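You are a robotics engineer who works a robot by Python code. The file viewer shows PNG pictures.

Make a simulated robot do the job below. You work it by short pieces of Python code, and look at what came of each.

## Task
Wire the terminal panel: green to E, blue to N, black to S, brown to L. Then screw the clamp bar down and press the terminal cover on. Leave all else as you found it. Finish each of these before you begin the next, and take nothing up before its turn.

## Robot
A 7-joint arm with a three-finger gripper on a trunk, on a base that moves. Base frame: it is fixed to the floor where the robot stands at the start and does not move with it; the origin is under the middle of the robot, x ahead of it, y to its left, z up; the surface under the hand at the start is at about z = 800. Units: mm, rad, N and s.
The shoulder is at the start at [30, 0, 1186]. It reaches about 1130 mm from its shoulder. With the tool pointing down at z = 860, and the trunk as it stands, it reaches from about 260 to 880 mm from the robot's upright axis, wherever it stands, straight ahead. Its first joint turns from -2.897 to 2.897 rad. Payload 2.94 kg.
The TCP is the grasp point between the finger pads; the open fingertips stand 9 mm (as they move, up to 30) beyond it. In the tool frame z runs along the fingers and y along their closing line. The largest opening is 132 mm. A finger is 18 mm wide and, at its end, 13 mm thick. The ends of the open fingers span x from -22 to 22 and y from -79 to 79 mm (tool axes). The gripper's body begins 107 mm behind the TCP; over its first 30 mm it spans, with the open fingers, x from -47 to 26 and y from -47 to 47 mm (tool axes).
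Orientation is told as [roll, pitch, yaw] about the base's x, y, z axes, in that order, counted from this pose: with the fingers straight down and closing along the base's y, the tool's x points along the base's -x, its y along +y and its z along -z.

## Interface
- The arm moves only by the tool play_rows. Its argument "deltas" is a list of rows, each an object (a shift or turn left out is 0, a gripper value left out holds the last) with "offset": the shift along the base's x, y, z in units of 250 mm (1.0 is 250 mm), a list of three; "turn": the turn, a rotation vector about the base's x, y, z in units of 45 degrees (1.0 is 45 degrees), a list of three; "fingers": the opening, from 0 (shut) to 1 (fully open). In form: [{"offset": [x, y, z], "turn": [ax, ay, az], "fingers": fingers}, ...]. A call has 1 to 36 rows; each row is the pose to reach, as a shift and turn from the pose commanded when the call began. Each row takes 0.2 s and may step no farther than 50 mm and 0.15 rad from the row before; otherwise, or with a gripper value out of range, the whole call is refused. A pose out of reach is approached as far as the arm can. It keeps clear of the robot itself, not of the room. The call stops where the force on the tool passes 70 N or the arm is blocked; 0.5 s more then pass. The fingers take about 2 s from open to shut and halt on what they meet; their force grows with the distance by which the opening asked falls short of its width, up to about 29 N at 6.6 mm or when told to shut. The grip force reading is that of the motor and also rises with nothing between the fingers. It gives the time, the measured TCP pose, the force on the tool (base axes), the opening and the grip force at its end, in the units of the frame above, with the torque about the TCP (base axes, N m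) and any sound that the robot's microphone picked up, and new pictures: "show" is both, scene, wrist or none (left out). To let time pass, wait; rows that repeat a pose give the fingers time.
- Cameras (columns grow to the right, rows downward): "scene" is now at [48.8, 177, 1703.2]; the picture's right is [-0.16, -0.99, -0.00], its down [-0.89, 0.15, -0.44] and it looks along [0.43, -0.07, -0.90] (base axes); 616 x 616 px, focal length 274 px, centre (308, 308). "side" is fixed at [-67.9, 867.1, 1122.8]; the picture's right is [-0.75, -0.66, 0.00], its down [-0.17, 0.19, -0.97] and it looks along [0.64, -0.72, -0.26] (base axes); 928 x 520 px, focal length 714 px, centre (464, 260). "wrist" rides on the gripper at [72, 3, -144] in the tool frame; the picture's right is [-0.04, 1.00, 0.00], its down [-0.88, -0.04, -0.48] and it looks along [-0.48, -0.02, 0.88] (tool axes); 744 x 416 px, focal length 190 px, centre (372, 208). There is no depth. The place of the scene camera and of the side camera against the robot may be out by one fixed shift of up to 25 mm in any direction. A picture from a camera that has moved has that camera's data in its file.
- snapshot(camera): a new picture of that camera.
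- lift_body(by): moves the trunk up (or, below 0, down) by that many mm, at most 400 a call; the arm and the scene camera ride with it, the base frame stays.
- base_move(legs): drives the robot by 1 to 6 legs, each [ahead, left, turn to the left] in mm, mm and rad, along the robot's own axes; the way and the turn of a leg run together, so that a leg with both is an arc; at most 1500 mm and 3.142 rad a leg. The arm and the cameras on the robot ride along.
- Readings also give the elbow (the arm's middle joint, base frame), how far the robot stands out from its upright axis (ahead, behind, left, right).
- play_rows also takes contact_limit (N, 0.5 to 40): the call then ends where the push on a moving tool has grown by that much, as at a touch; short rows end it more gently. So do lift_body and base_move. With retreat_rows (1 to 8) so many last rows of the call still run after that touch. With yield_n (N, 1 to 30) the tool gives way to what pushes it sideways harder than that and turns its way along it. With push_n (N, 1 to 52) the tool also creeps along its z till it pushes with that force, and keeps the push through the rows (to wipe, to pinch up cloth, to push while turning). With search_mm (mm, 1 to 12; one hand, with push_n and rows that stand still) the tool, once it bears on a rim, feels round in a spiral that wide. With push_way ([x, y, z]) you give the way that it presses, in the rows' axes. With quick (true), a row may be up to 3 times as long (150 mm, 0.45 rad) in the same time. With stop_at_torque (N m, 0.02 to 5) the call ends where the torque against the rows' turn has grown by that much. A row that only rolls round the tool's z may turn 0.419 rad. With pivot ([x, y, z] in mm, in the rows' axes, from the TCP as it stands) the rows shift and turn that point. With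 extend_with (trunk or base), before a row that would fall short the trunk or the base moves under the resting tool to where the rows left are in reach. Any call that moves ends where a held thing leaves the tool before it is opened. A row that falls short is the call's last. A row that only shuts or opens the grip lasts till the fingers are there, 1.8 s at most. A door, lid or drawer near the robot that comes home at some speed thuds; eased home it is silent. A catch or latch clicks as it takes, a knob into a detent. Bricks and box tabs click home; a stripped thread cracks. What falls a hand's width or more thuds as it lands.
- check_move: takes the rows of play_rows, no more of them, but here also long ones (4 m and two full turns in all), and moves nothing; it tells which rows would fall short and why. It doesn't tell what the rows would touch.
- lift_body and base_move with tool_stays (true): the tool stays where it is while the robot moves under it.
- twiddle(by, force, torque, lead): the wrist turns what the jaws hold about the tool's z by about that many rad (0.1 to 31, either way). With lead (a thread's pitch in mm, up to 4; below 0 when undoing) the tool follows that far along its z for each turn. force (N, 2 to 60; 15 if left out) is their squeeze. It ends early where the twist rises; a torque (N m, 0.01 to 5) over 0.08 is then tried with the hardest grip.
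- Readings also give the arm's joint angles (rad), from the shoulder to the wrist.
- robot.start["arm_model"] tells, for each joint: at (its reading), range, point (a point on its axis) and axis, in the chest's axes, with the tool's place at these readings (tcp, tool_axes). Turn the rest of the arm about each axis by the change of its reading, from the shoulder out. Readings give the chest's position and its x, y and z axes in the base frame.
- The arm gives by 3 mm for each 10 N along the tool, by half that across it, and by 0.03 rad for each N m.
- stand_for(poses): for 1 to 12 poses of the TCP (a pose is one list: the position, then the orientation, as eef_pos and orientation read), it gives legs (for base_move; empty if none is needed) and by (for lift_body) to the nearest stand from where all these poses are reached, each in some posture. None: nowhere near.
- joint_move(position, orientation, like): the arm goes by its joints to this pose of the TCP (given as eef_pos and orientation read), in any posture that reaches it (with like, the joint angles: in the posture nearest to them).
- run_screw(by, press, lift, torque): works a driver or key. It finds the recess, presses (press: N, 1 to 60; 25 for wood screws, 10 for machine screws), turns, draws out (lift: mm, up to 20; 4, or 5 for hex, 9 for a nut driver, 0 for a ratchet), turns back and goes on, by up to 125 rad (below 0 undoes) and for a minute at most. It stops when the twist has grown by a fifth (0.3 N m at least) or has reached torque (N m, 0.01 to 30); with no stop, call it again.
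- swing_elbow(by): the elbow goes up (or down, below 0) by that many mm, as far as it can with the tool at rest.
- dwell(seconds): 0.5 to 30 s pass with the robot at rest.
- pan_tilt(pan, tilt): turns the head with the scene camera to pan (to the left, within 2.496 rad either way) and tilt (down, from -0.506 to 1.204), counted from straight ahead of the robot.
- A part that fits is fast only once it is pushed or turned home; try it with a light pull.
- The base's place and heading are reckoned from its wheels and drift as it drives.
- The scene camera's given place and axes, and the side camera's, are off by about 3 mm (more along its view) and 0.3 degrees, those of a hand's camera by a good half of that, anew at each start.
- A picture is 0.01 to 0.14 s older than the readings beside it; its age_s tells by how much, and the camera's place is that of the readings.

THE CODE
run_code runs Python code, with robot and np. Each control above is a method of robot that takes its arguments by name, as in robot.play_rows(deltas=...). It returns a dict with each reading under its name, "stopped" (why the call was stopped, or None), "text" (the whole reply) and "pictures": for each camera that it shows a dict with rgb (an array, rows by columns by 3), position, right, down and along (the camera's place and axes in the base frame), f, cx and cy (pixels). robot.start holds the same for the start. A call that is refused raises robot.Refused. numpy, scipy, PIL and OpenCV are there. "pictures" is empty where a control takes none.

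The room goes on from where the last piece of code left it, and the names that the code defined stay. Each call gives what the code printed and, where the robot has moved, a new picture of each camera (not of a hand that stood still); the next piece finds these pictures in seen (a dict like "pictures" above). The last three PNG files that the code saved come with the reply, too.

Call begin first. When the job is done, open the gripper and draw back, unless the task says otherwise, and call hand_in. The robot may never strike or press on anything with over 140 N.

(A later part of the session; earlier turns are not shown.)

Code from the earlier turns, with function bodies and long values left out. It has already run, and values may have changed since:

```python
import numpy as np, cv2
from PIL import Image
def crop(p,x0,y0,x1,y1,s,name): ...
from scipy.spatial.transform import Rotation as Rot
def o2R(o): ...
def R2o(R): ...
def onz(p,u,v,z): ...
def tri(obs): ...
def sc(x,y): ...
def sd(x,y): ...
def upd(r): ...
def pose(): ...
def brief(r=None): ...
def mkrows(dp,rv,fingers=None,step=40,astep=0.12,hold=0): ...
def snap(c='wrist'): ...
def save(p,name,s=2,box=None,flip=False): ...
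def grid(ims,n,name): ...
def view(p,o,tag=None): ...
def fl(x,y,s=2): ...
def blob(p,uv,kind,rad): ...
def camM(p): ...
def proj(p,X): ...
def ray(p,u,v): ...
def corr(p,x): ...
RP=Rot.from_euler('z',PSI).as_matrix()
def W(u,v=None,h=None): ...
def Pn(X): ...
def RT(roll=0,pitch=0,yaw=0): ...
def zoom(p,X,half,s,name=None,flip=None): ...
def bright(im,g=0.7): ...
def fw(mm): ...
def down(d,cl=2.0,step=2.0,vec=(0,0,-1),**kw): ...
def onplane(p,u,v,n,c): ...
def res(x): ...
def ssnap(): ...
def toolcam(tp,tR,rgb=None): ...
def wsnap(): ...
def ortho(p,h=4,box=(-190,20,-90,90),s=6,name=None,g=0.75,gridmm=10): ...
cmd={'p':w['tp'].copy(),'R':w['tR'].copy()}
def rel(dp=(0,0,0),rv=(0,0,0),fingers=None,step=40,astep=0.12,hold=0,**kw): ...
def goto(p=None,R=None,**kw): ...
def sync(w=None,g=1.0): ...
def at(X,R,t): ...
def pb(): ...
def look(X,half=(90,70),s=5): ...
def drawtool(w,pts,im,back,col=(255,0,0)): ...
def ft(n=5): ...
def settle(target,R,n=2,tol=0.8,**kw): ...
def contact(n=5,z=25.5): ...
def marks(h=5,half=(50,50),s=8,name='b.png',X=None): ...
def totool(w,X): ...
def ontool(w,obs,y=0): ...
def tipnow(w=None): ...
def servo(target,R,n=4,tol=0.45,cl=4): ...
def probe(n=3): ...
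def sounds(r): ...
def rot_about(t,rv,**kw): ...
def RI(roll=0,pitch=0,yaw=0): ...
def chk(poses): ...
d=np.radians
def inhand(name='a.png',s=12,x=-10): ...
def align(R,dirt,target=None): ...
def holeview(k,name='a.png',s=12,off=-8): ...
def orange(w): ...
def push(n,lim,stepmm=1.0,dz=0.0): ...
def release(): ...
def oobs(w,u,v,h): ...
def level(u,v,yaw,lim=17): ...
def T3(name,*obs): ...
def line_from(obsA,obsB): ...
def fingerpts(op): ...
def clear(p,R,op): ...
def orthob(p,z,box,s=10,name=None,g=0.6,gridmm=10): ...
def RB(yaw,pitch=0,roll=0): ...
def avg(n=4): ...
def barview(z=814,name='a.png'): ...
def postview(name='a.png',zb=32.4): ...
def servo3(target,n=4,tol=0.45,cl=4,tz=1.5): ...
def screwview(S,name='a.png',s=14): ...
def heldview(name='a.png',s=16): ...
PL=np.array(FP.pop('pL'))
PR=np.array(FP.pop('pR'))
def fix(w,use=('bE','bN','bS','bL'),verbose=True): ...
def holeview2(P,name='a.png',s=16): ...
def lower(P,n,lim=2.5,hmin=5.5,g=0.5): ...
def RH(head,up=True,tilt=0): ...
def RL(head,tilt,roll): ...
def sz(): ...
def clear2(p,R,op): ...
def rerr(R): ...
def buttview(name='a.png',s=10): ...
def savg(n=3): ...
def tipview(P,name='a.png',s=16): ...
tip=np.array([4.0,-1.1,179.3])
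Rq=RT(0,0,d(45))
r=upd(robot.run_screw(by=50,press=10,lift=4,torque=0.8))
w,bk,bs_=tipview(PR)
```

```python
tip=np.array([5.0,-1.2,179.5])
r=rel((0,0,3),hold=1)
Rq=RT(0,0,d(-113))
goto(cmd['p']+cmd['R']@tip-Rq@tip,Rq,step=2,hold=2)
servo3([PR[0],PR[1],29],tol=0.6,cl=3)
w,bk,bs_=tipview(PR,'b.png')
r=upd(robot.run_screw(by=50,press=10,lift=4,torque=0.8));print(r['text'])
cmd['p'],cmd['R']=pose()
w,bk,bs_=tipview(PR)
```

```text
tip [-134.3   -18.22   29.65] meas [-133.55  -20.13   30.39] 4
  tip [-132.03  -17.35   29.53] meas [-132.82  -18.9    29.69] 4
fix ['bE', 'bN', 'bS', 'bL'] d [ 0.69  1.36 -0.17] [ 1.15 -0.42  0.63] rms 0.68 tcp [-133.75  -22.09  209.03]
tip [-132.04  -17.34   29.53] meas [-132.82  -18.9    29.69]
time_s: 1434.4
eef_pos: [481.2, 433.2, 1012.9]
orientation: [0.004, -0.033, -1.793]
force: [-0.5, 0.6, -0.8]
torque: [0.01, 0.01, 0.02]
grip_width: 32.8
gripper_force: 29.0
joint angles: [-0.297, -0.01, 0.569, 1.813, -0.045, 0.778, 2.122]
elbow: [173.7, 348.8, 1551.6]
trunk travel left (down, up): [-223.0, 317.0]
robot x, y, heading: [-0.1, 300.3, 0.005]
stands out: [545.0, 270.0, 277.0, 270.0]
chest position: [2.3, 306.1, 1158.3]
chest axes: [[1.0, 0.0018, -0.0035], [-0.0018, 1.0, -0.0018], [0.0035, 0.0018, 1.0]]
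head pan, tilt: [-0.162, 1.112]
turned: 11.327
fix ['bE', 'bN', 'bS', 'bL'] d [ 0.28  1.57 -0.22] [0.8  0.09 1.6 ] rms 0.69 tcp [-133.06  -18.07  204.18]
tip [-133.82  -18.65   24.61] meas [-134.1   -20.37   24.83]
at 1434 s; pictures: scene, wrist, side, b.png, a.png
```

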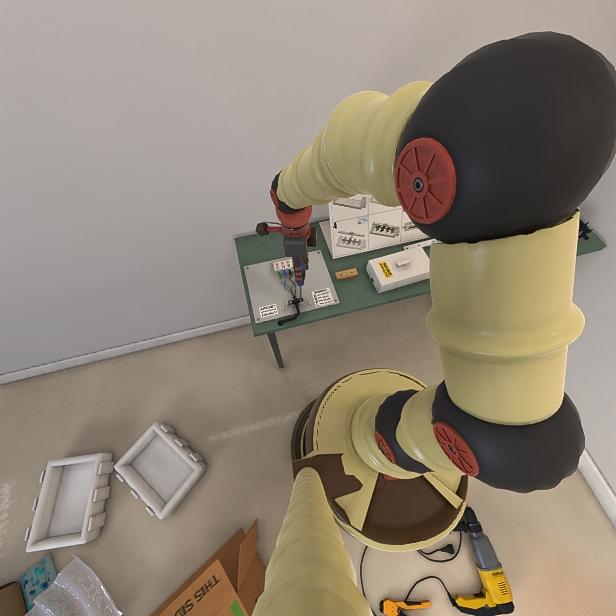

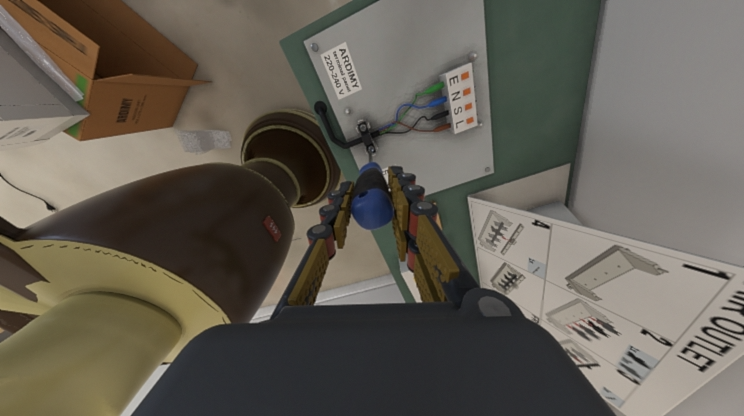

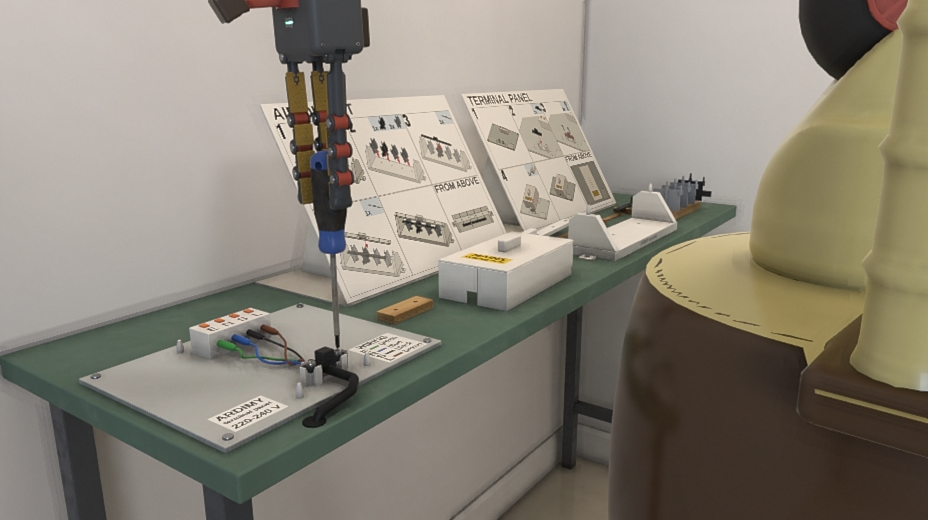

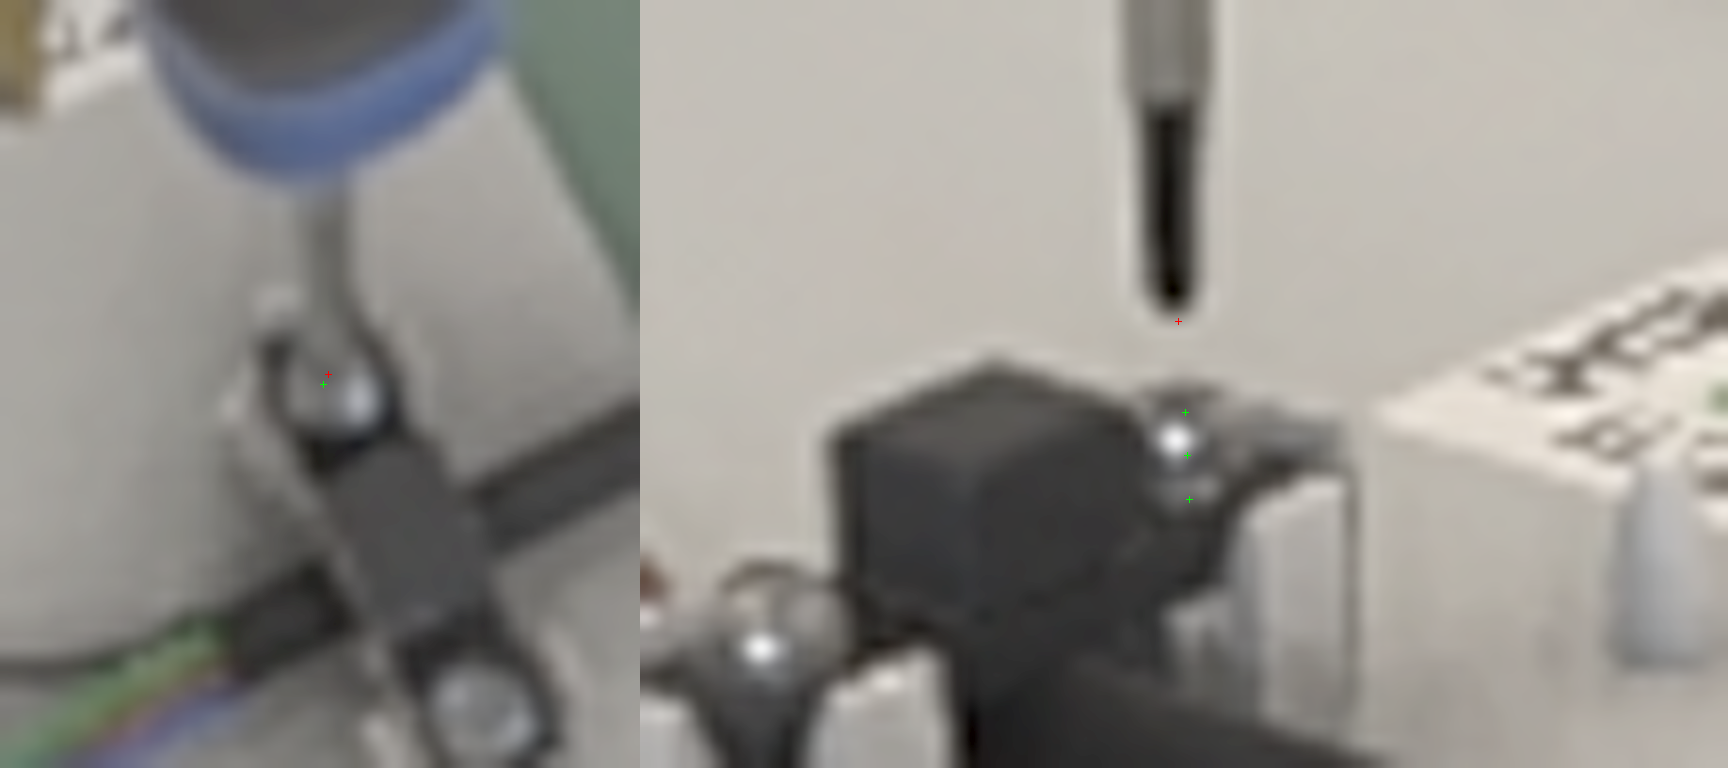

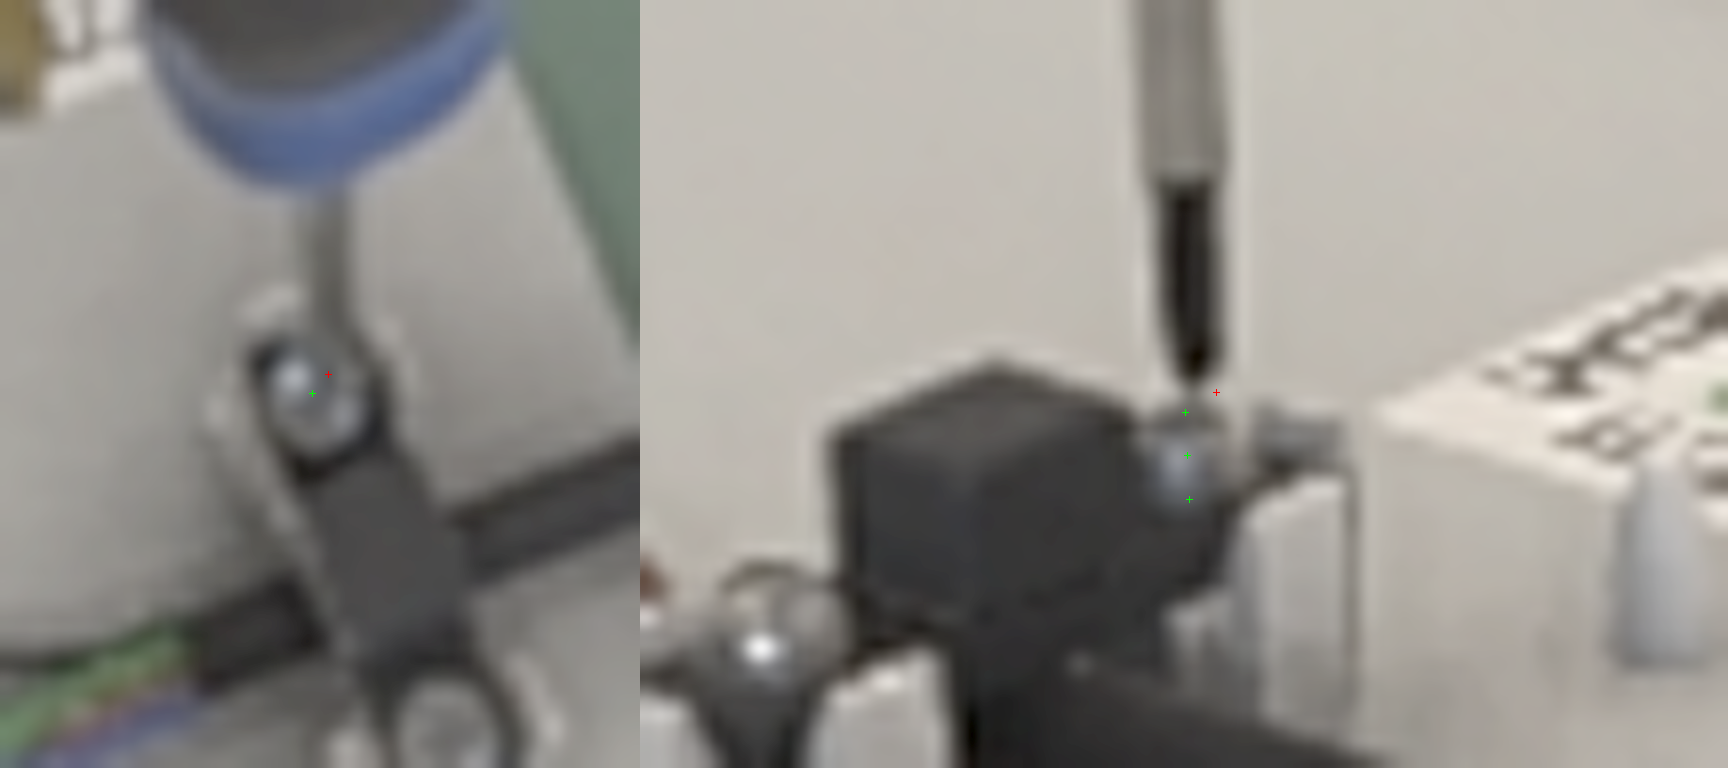

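```python
tip=np.array([6.2,-1.1,179.5])
r=rel((0,0,3.5),hold=1)
Rq=RT(0,0,d(-109))
goto(cmd['p']+cmd['R']@tip-Rq@tip,Rq,step=2,hold=2)
servo3([PR[0],PR[1],27.5],tol=0.6,cl=3)
w,bk,bs_=tipview(PR,'b.png')
r=upd(robot.run_screw(by=50,press=10,lift=4,torque=0.8));print(r['text'])
cmd['p'],cmd['R']=pose()
w,bk,bs_=tipview(PR)
```

```text
tip [-131.14  -17.79   27.91] meas [-131.33  -19.14   27.96] 4
fix ['bE', 'bN', 'bS', 'bL'] d [ 0.19  1.21 -0.05] [ 0.78 -0.04  1.32] rms 0.54 tcp [-131.52  -23.03  207.45]
tip [-131.14  -17.8    27.91] meas [-131.33  -19.14   27.96]
time_s: 1468.5
eef_pos: [484.7, 435.7, 1007.1]
orientation: [0.016, -0.03, 1.078]
force: [-1.1, -0.4, -0.1]
torque: [0.08, 0.11, 0.0]
grip_width: 32.8
gripper_force: 29.4
joint angles: [-0.258, -0.009, 0.572, 1.822, 0.051, 0.744, -0.853]
elbow: [176.5, 345.6, 1550.2]
trunk travel left (down, up): [-223.0, 317.0]
robot x, y, heading: [-0.1, 300.3, 0.005]
stands out: [545.0, 270.0, 277.0, 270.0]
chest position: [2.9, 306.1, 1158.2]
chest axes: [[1.0, 0.0018, -0.0039], [-0.0018, 1.0, -0.0019], [0.0039, 0.0019, 1.0]]
head pan, tilt: [-0.162, 1.112]
turned: 3.456
stopped: the twist has grown
fix ['bL'] d [-0.08 -0.15 -0.08] [-0.21  0.19 -0.19] rms 0.12 tcp [-129.69  -17.67  198.52]
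tip [-131.65  -17.38   18.92] meas [-131.53  -17.2    19.  ]
at 1469 s; pictures: scene, wrist, side, b.png, a.png
```

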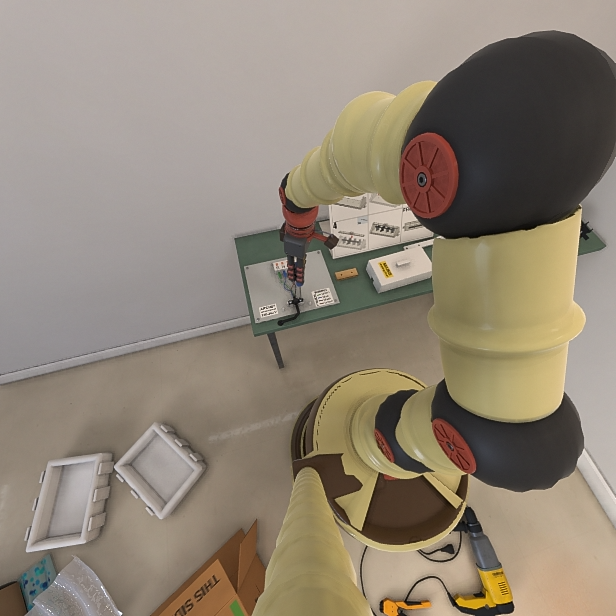

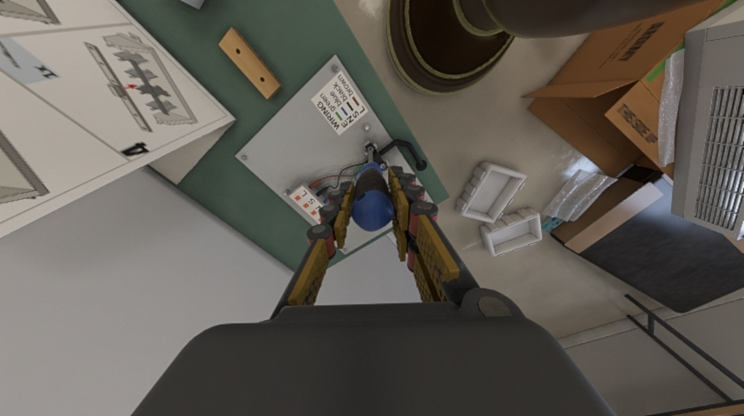

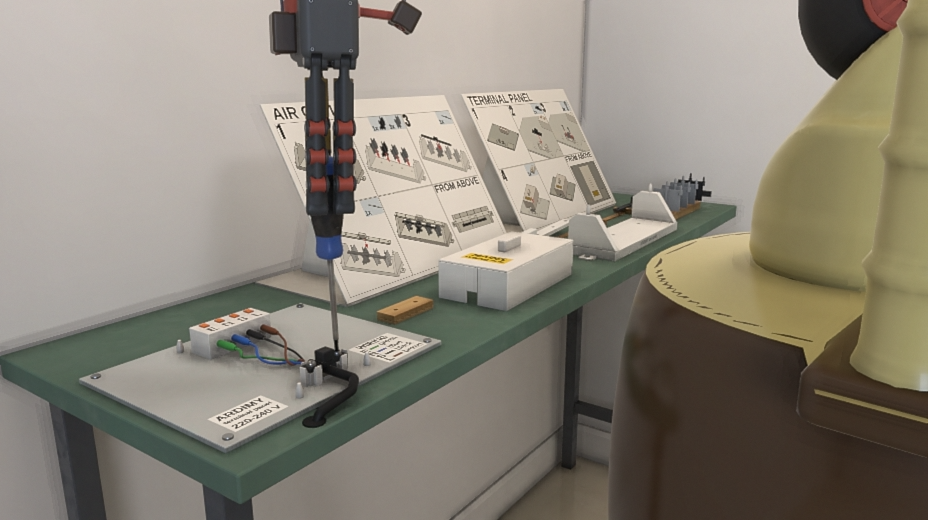

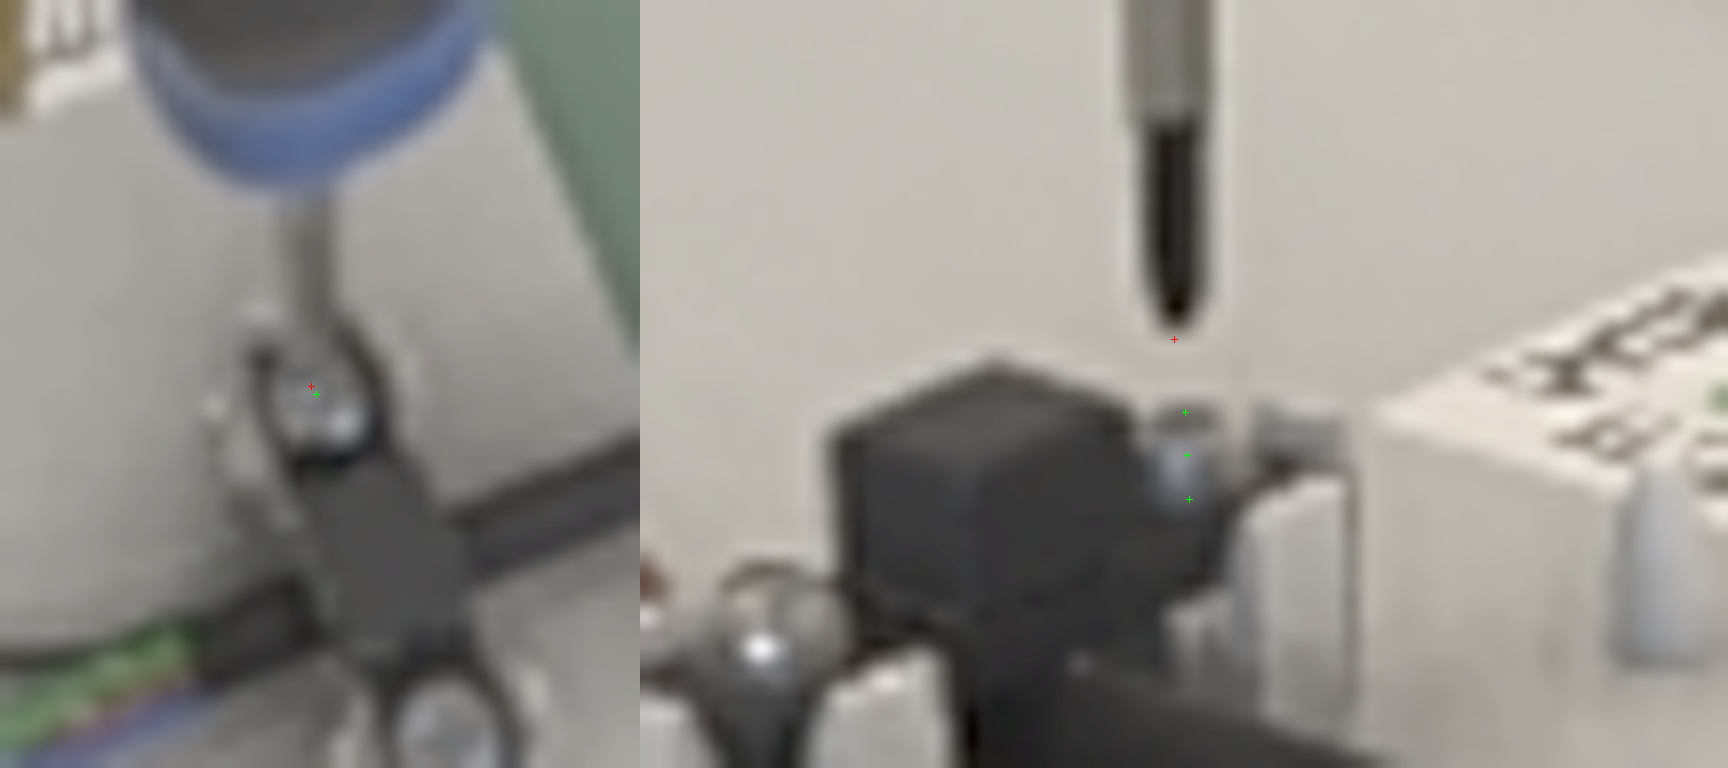

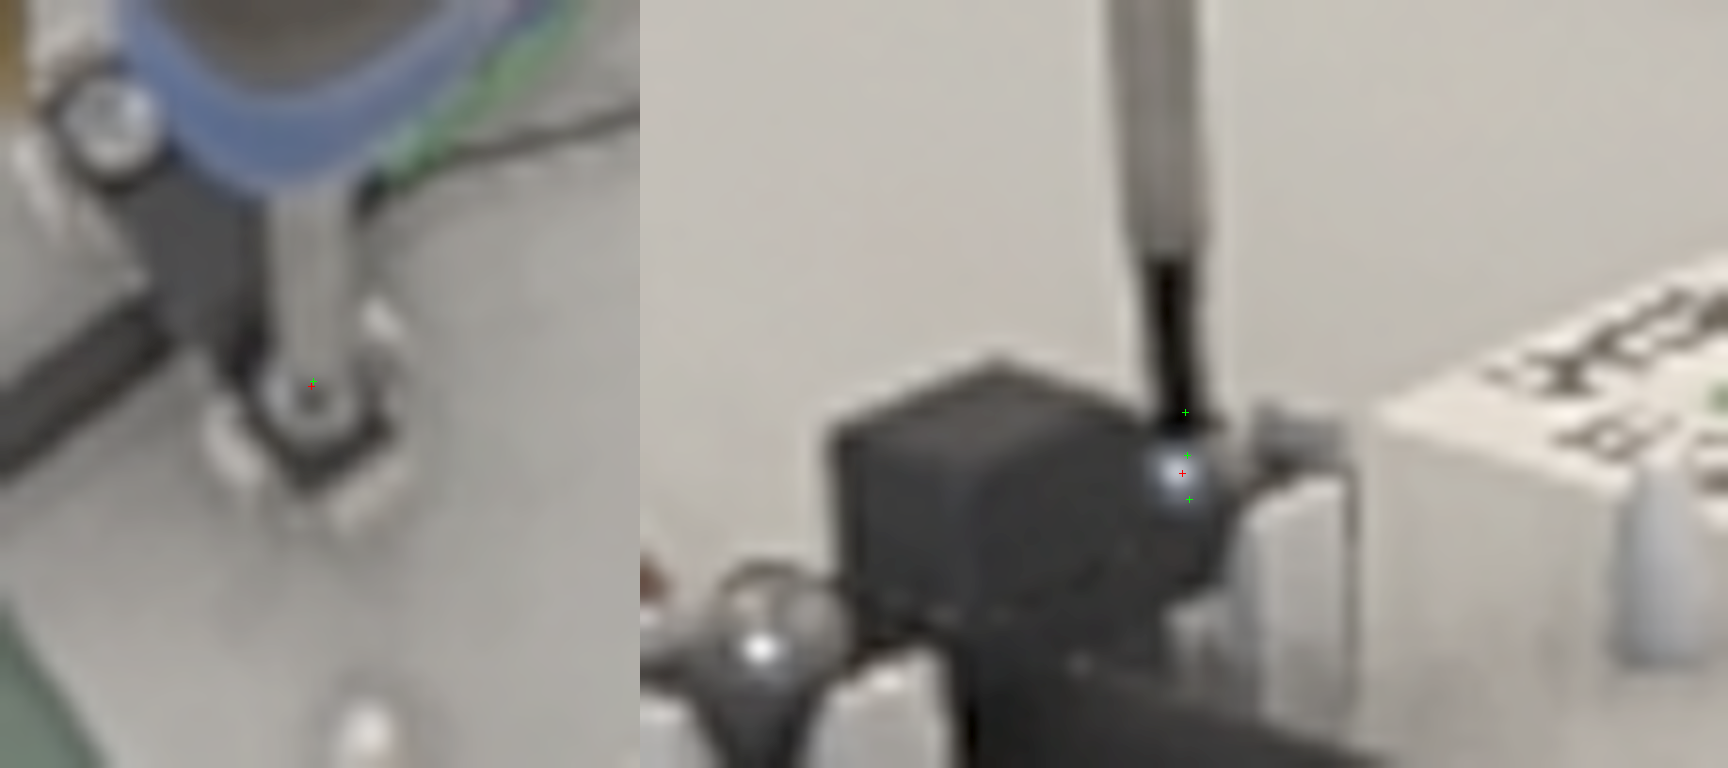

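```python
def snug(tmax=0.5,press=16,nmax=14):
    for i in range(14):
        r=rel((0,0,-1.2),hold=2);Fm=np.array(r['mean force'])@RP
        if Fm[2]>press: break
    print('pressed',Fm,Pn(pose()[0]))
    R0_=pose()[1];n=0
    for i in range(nmax):
        r=rot_about(tip,[0,0,-d(2.5)],hold=2);sounds(r);n+=1
        Fm,Tm=ft(2);p,R=pose();Tt=Tm*1000-np.cross(R@tip,Fm)
        print(round(-np.degrees(Rot.from_matrix(R@R0_.T).as_rotvec()[2]),1),'F',Fm@RP,'Tz',round(Tt[2]),'h',round(Pn(p)[2],1))
        if Tt[2]>tmax*1000 or Fm[2]<5: break
    for i in range(n):
        r=rot_about(tip,[0,0,d(2.5)],hold=2)
        Fm,Tm=ft(1);p,R=pose();Tt=Tm*1000-np.cross(R@tip,Fm)
        print('back',round(-np.degrees(Rot.from_matrix(R@R0_.T).as_rotvec()[2]),1),'F',Fm@RP,'Tz',round(Tt[2]))
        if Tt[2]<70: break
snug()
```

```text
!! off by [-0.8  0.2  7.4]
pressed [-1.44  0.37 16.02] [-130.38  -17.24  198.8 ]
!! off by [-2.49  0.28  6.8 ]
2.6 F [-0.74  0.21 14.71] Tz 54 h 198.2
!! off by [-2.58  0.57  6.8 ]
4.5 F [-0.51  0.73 14.61] Tz 315 h 198.2
6.2 F [-0.84  1.43 14.75] Tz 660 h 196.8
back 5.0 F [-0.76  1.69 15.48] Tz 21
at 1480 s; pictures: scene, wrist, side
```

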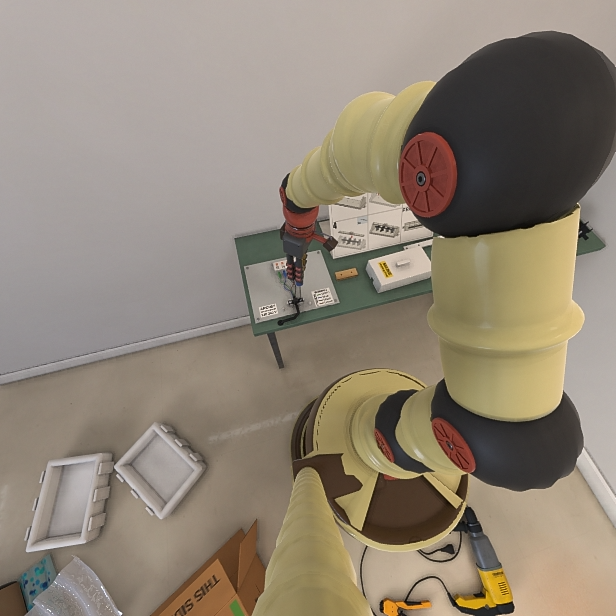

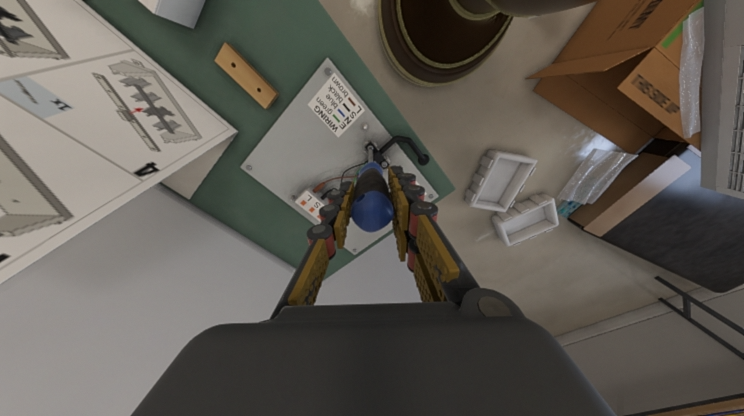

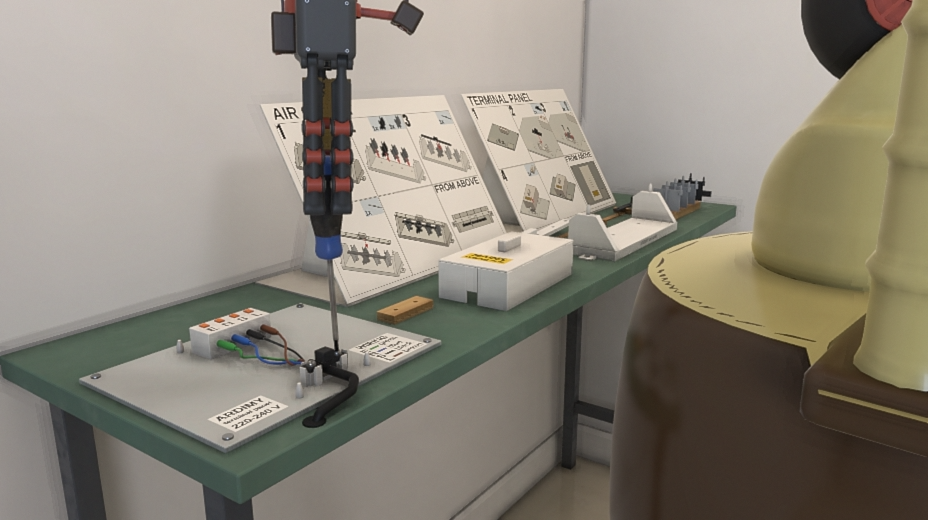

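```python
r=rel((0,0,8),step=2,hold=2);print(np.array(r['mean force'])@RP)
w=fix(wsnap());print(totool(w,W(PR[0],PR[1],19.5)))
r=rel((0,0,22),step=2,hold=2,contact_limit=5);pb()
tip=np.array([6.5,-1.1,179.0])
Rq=RT(0,0,d(56))
goto(at([PL[0],PL[1],42],Rq,tip),Rq,step=6,hold=1)
servo3([PL[0],PL[1],28],tol=0.6,cl=3)
w,bk,bs_=tipview(PL,'b.png')
```

```text
[ 1.07  1.   -1.07]
fix ['bL'] d [ 1.38 -0.33  0.43] [-0.24 -1.77 -0.25] rms 0.83 tcp [-130.92  -16.77  197.83]
[  8.08  -1.57 178.15]
t 1484.0 P [-130.27  -17.15  220.9 ] cmd [-129.64  -17.68  221.4 ] rpy [ 0.57 -1.72 50.6 ] F [ 0.06 -0.32 -0.52] T [-0.01, 0.04, 0.02] w 32.8 29.0 | None
  tip [-131.62   16.77   42.31] meas [-131.8    17.5    42.29] 3
  tip [-132.29   18.18   28.83] meas [-132.72   18.22   28.69] 3
fix ['bN', 'bS', 'bL'] d [ 0.31 -0.05  0.15] [ 0.03 -0.63 -0.13] rms 0.28 tcp [-130.5    24.28  207.85]
tip [-132.3    18.16   28.84] meas [-132.72   18.22   28.69]
at 1488 s; pictures: scene, wrist, side, b.png
```

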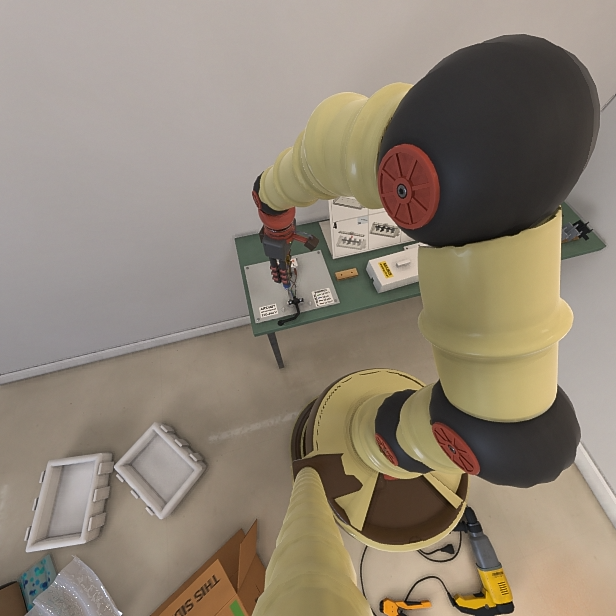

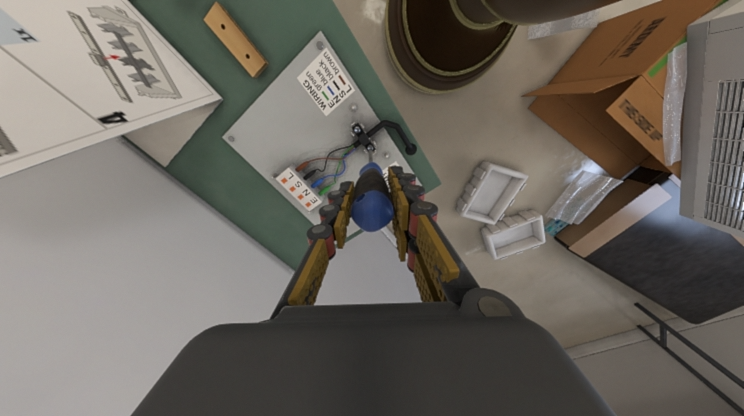

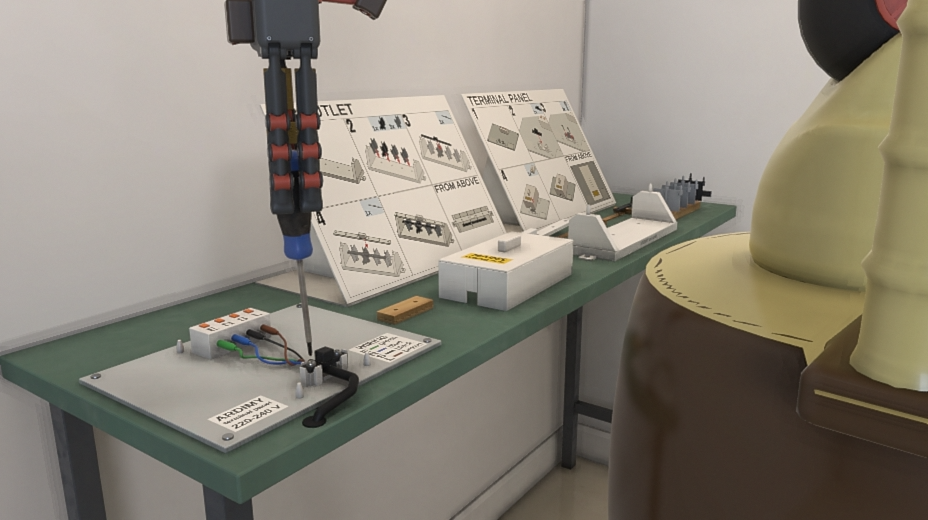

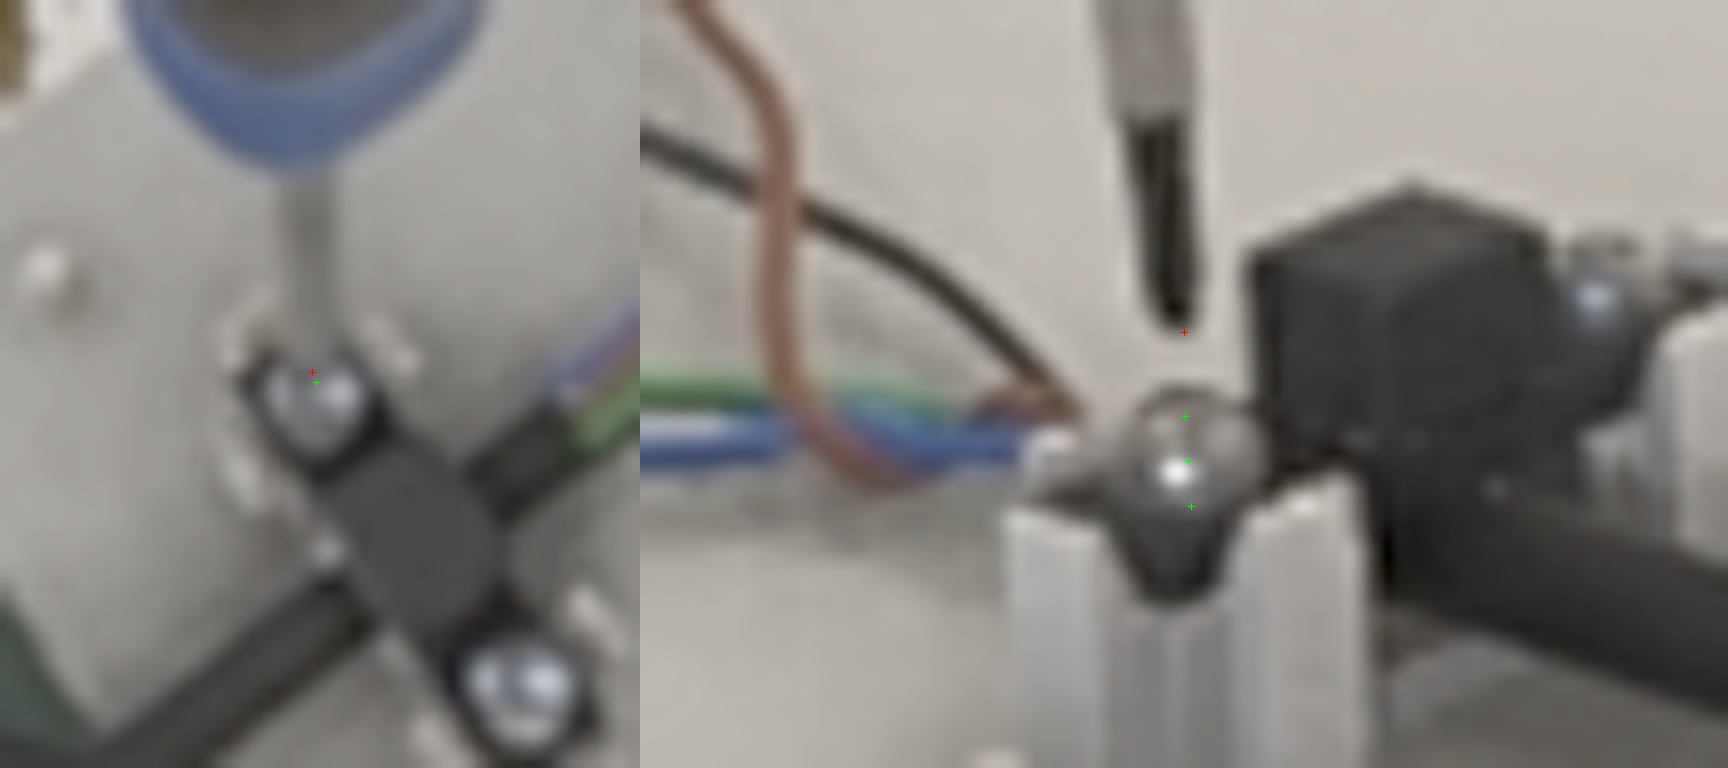

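```python
r=upd(robot.run_screw(by=4,press=12,lift=4,torque=0.6));print(r['text'][-160:])
cmd['p'],cmd['R']=pose();pb()
w,bk,bs_=tipview(PL)
```

```text
57.5]
chest axes: [[1.0, 0.0017, -0.004], [-0.0017, 1.0, -0.002], [0.004, 0.002, 1.0]]
head pan, tilt: [-0.162, 1.112]
turned: 0.07
stopped: the twist has grown
t 1508.9 P [-130.83   17.29  197.7 ] cmd [-130.83   17.29  197.7 ] rpy [ -0.4   -3.15 -17.71] F [-0.05 -2.41 -0.5 ] T [-0.33, 0.0, -0.02] w 32.8 28.7 | the twist has grown
   | turned: 0.07
   | stopped: the twist has grown
fix [] d [0. 0. 0.] [0. 0. 0.] rms 0.0 tcp [-130.83   17.29  197.7 ]
tip [-128.36   14.03   18.63] meas [-128.36   14.03   18.63]
at 1509 s; pictures: scene, wrist, side, a.png
```

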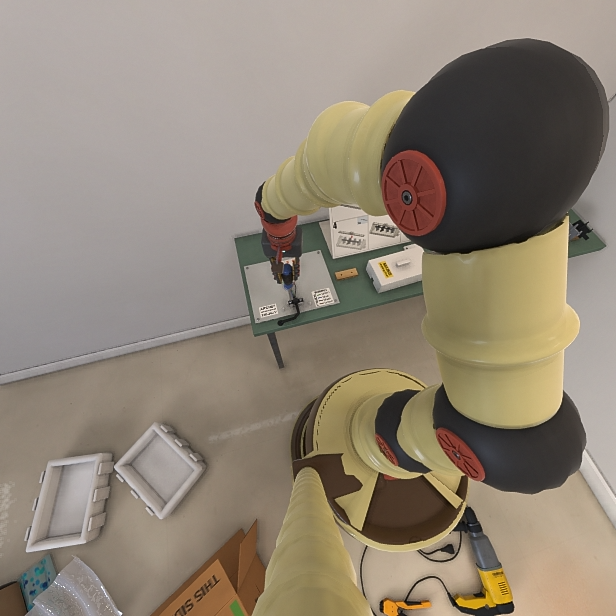

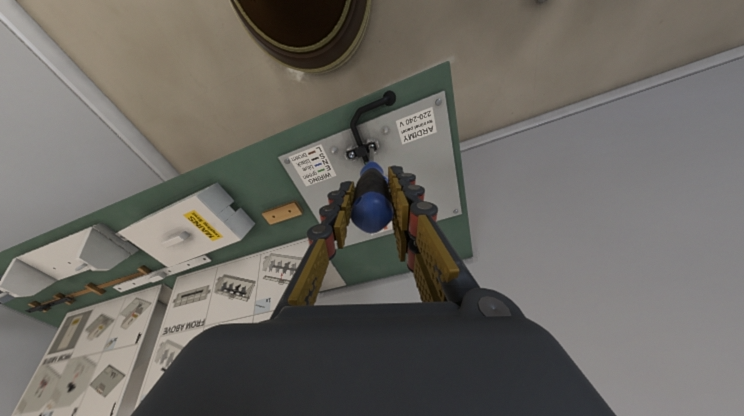

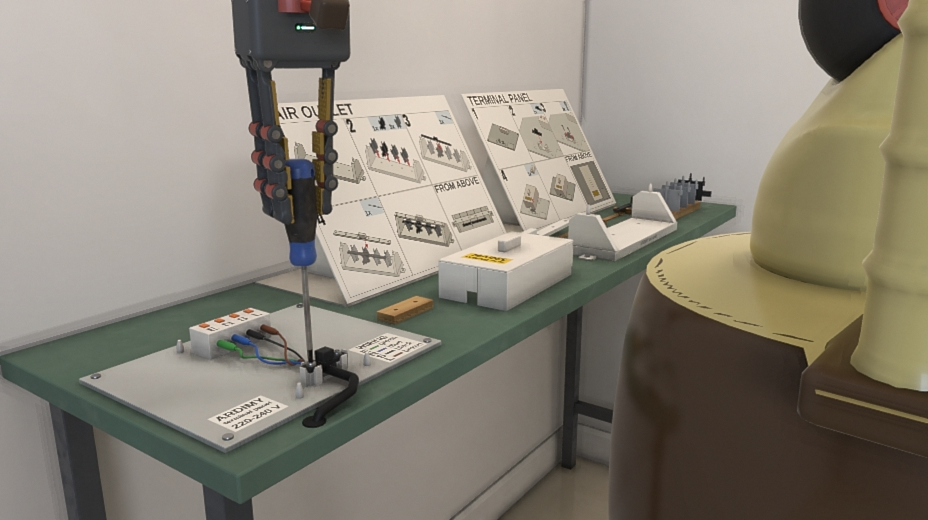

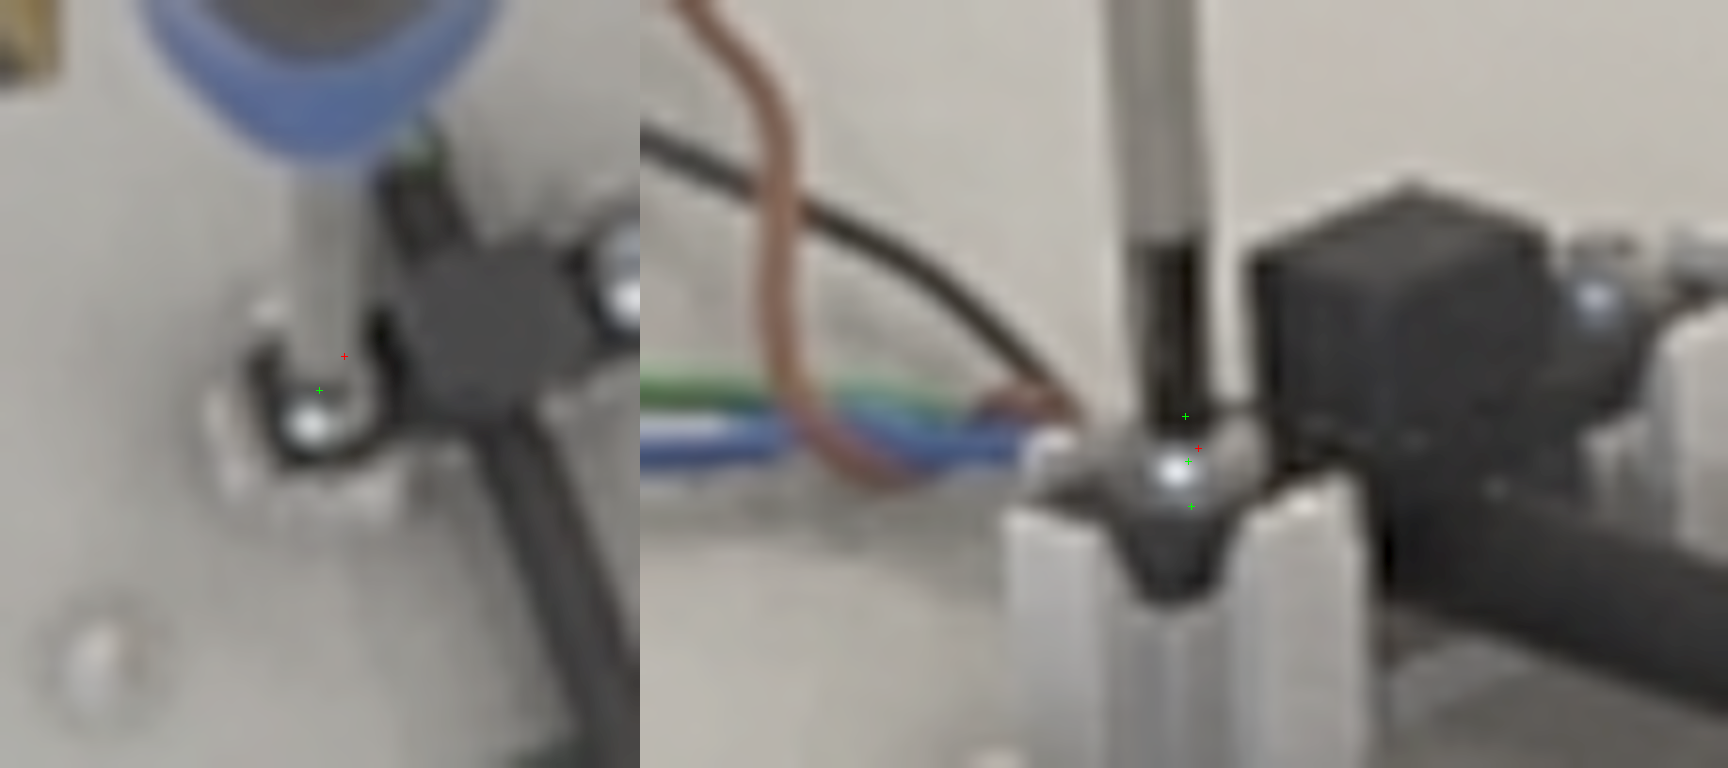

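```python
r=rel(RP@np.array([0,-1.2,0]),hold=2);pb()
r=rel((0,0,25),step=2,hold=1,contact_limit=6);pb();sounds(r)
V=[];ims=[]
for ya in(50,-40):
    r=goto(W(-100,90,240),RT(0,0,d(ya)),step=10,astep=0.12,hold=3)
    w=fix(avg(3));sv=savg();c=w['tp']+w['tR']@[0,0,80]
    im,bs=zoom(sv,c,(45,130),4);drawtool(sv,[w['tp']+w['tR']@[0,0,z] for z in(-25,0,26,80,165,180)],im,bs);ims.append(im);V.append((w,bs))
Image.fromarray(np.hstack(ims)).save('a.png')
im,bk=zoom(w,w['tp']+w['tR']@[0,0,45],(48,60),8);im=bright(im,.6)
drawtool(w,[w['tp']+w['tR']@[0,0,z] for z in(-25,80,180)],im,bk);Image.fromarray(im).save('b.png')
```

```text
t 1509.5 P [-132.55   18.18  197.8 ] cmd [-130.83   16.09  197.7 ] rpy [ -0.11  -3.27 -17.76] F [ 0.39 -0.97 -0.61] T [-0.16, -0.12, -0.03] w 32.8 29.2 | None
t 1512.5 P [-131.83   17.4   222.2 ] cmd [-130.83   16.09  222.7 ] rpy [  0.17  -3.15 -17.71] F [ 0.31  0.07 -0.2 ] T [-0.04, -0.01, 0.01] w 32.8 29.0 | None
fix ['bE', 'bN', 'bS', 'bL'] d [ 0.29 -0.02  0.12] [ 0.   -0.61  0.07] rms 0.22 tcp [-101.49   90.27  240.62]
fix [] d [0. 0. 0.] [0. 0. 0.] rms 0.0 tcp [-101.66   90.38  239.4 ]
at 1519 s; pictures: scene, wrist, side, a.png, b.png
```

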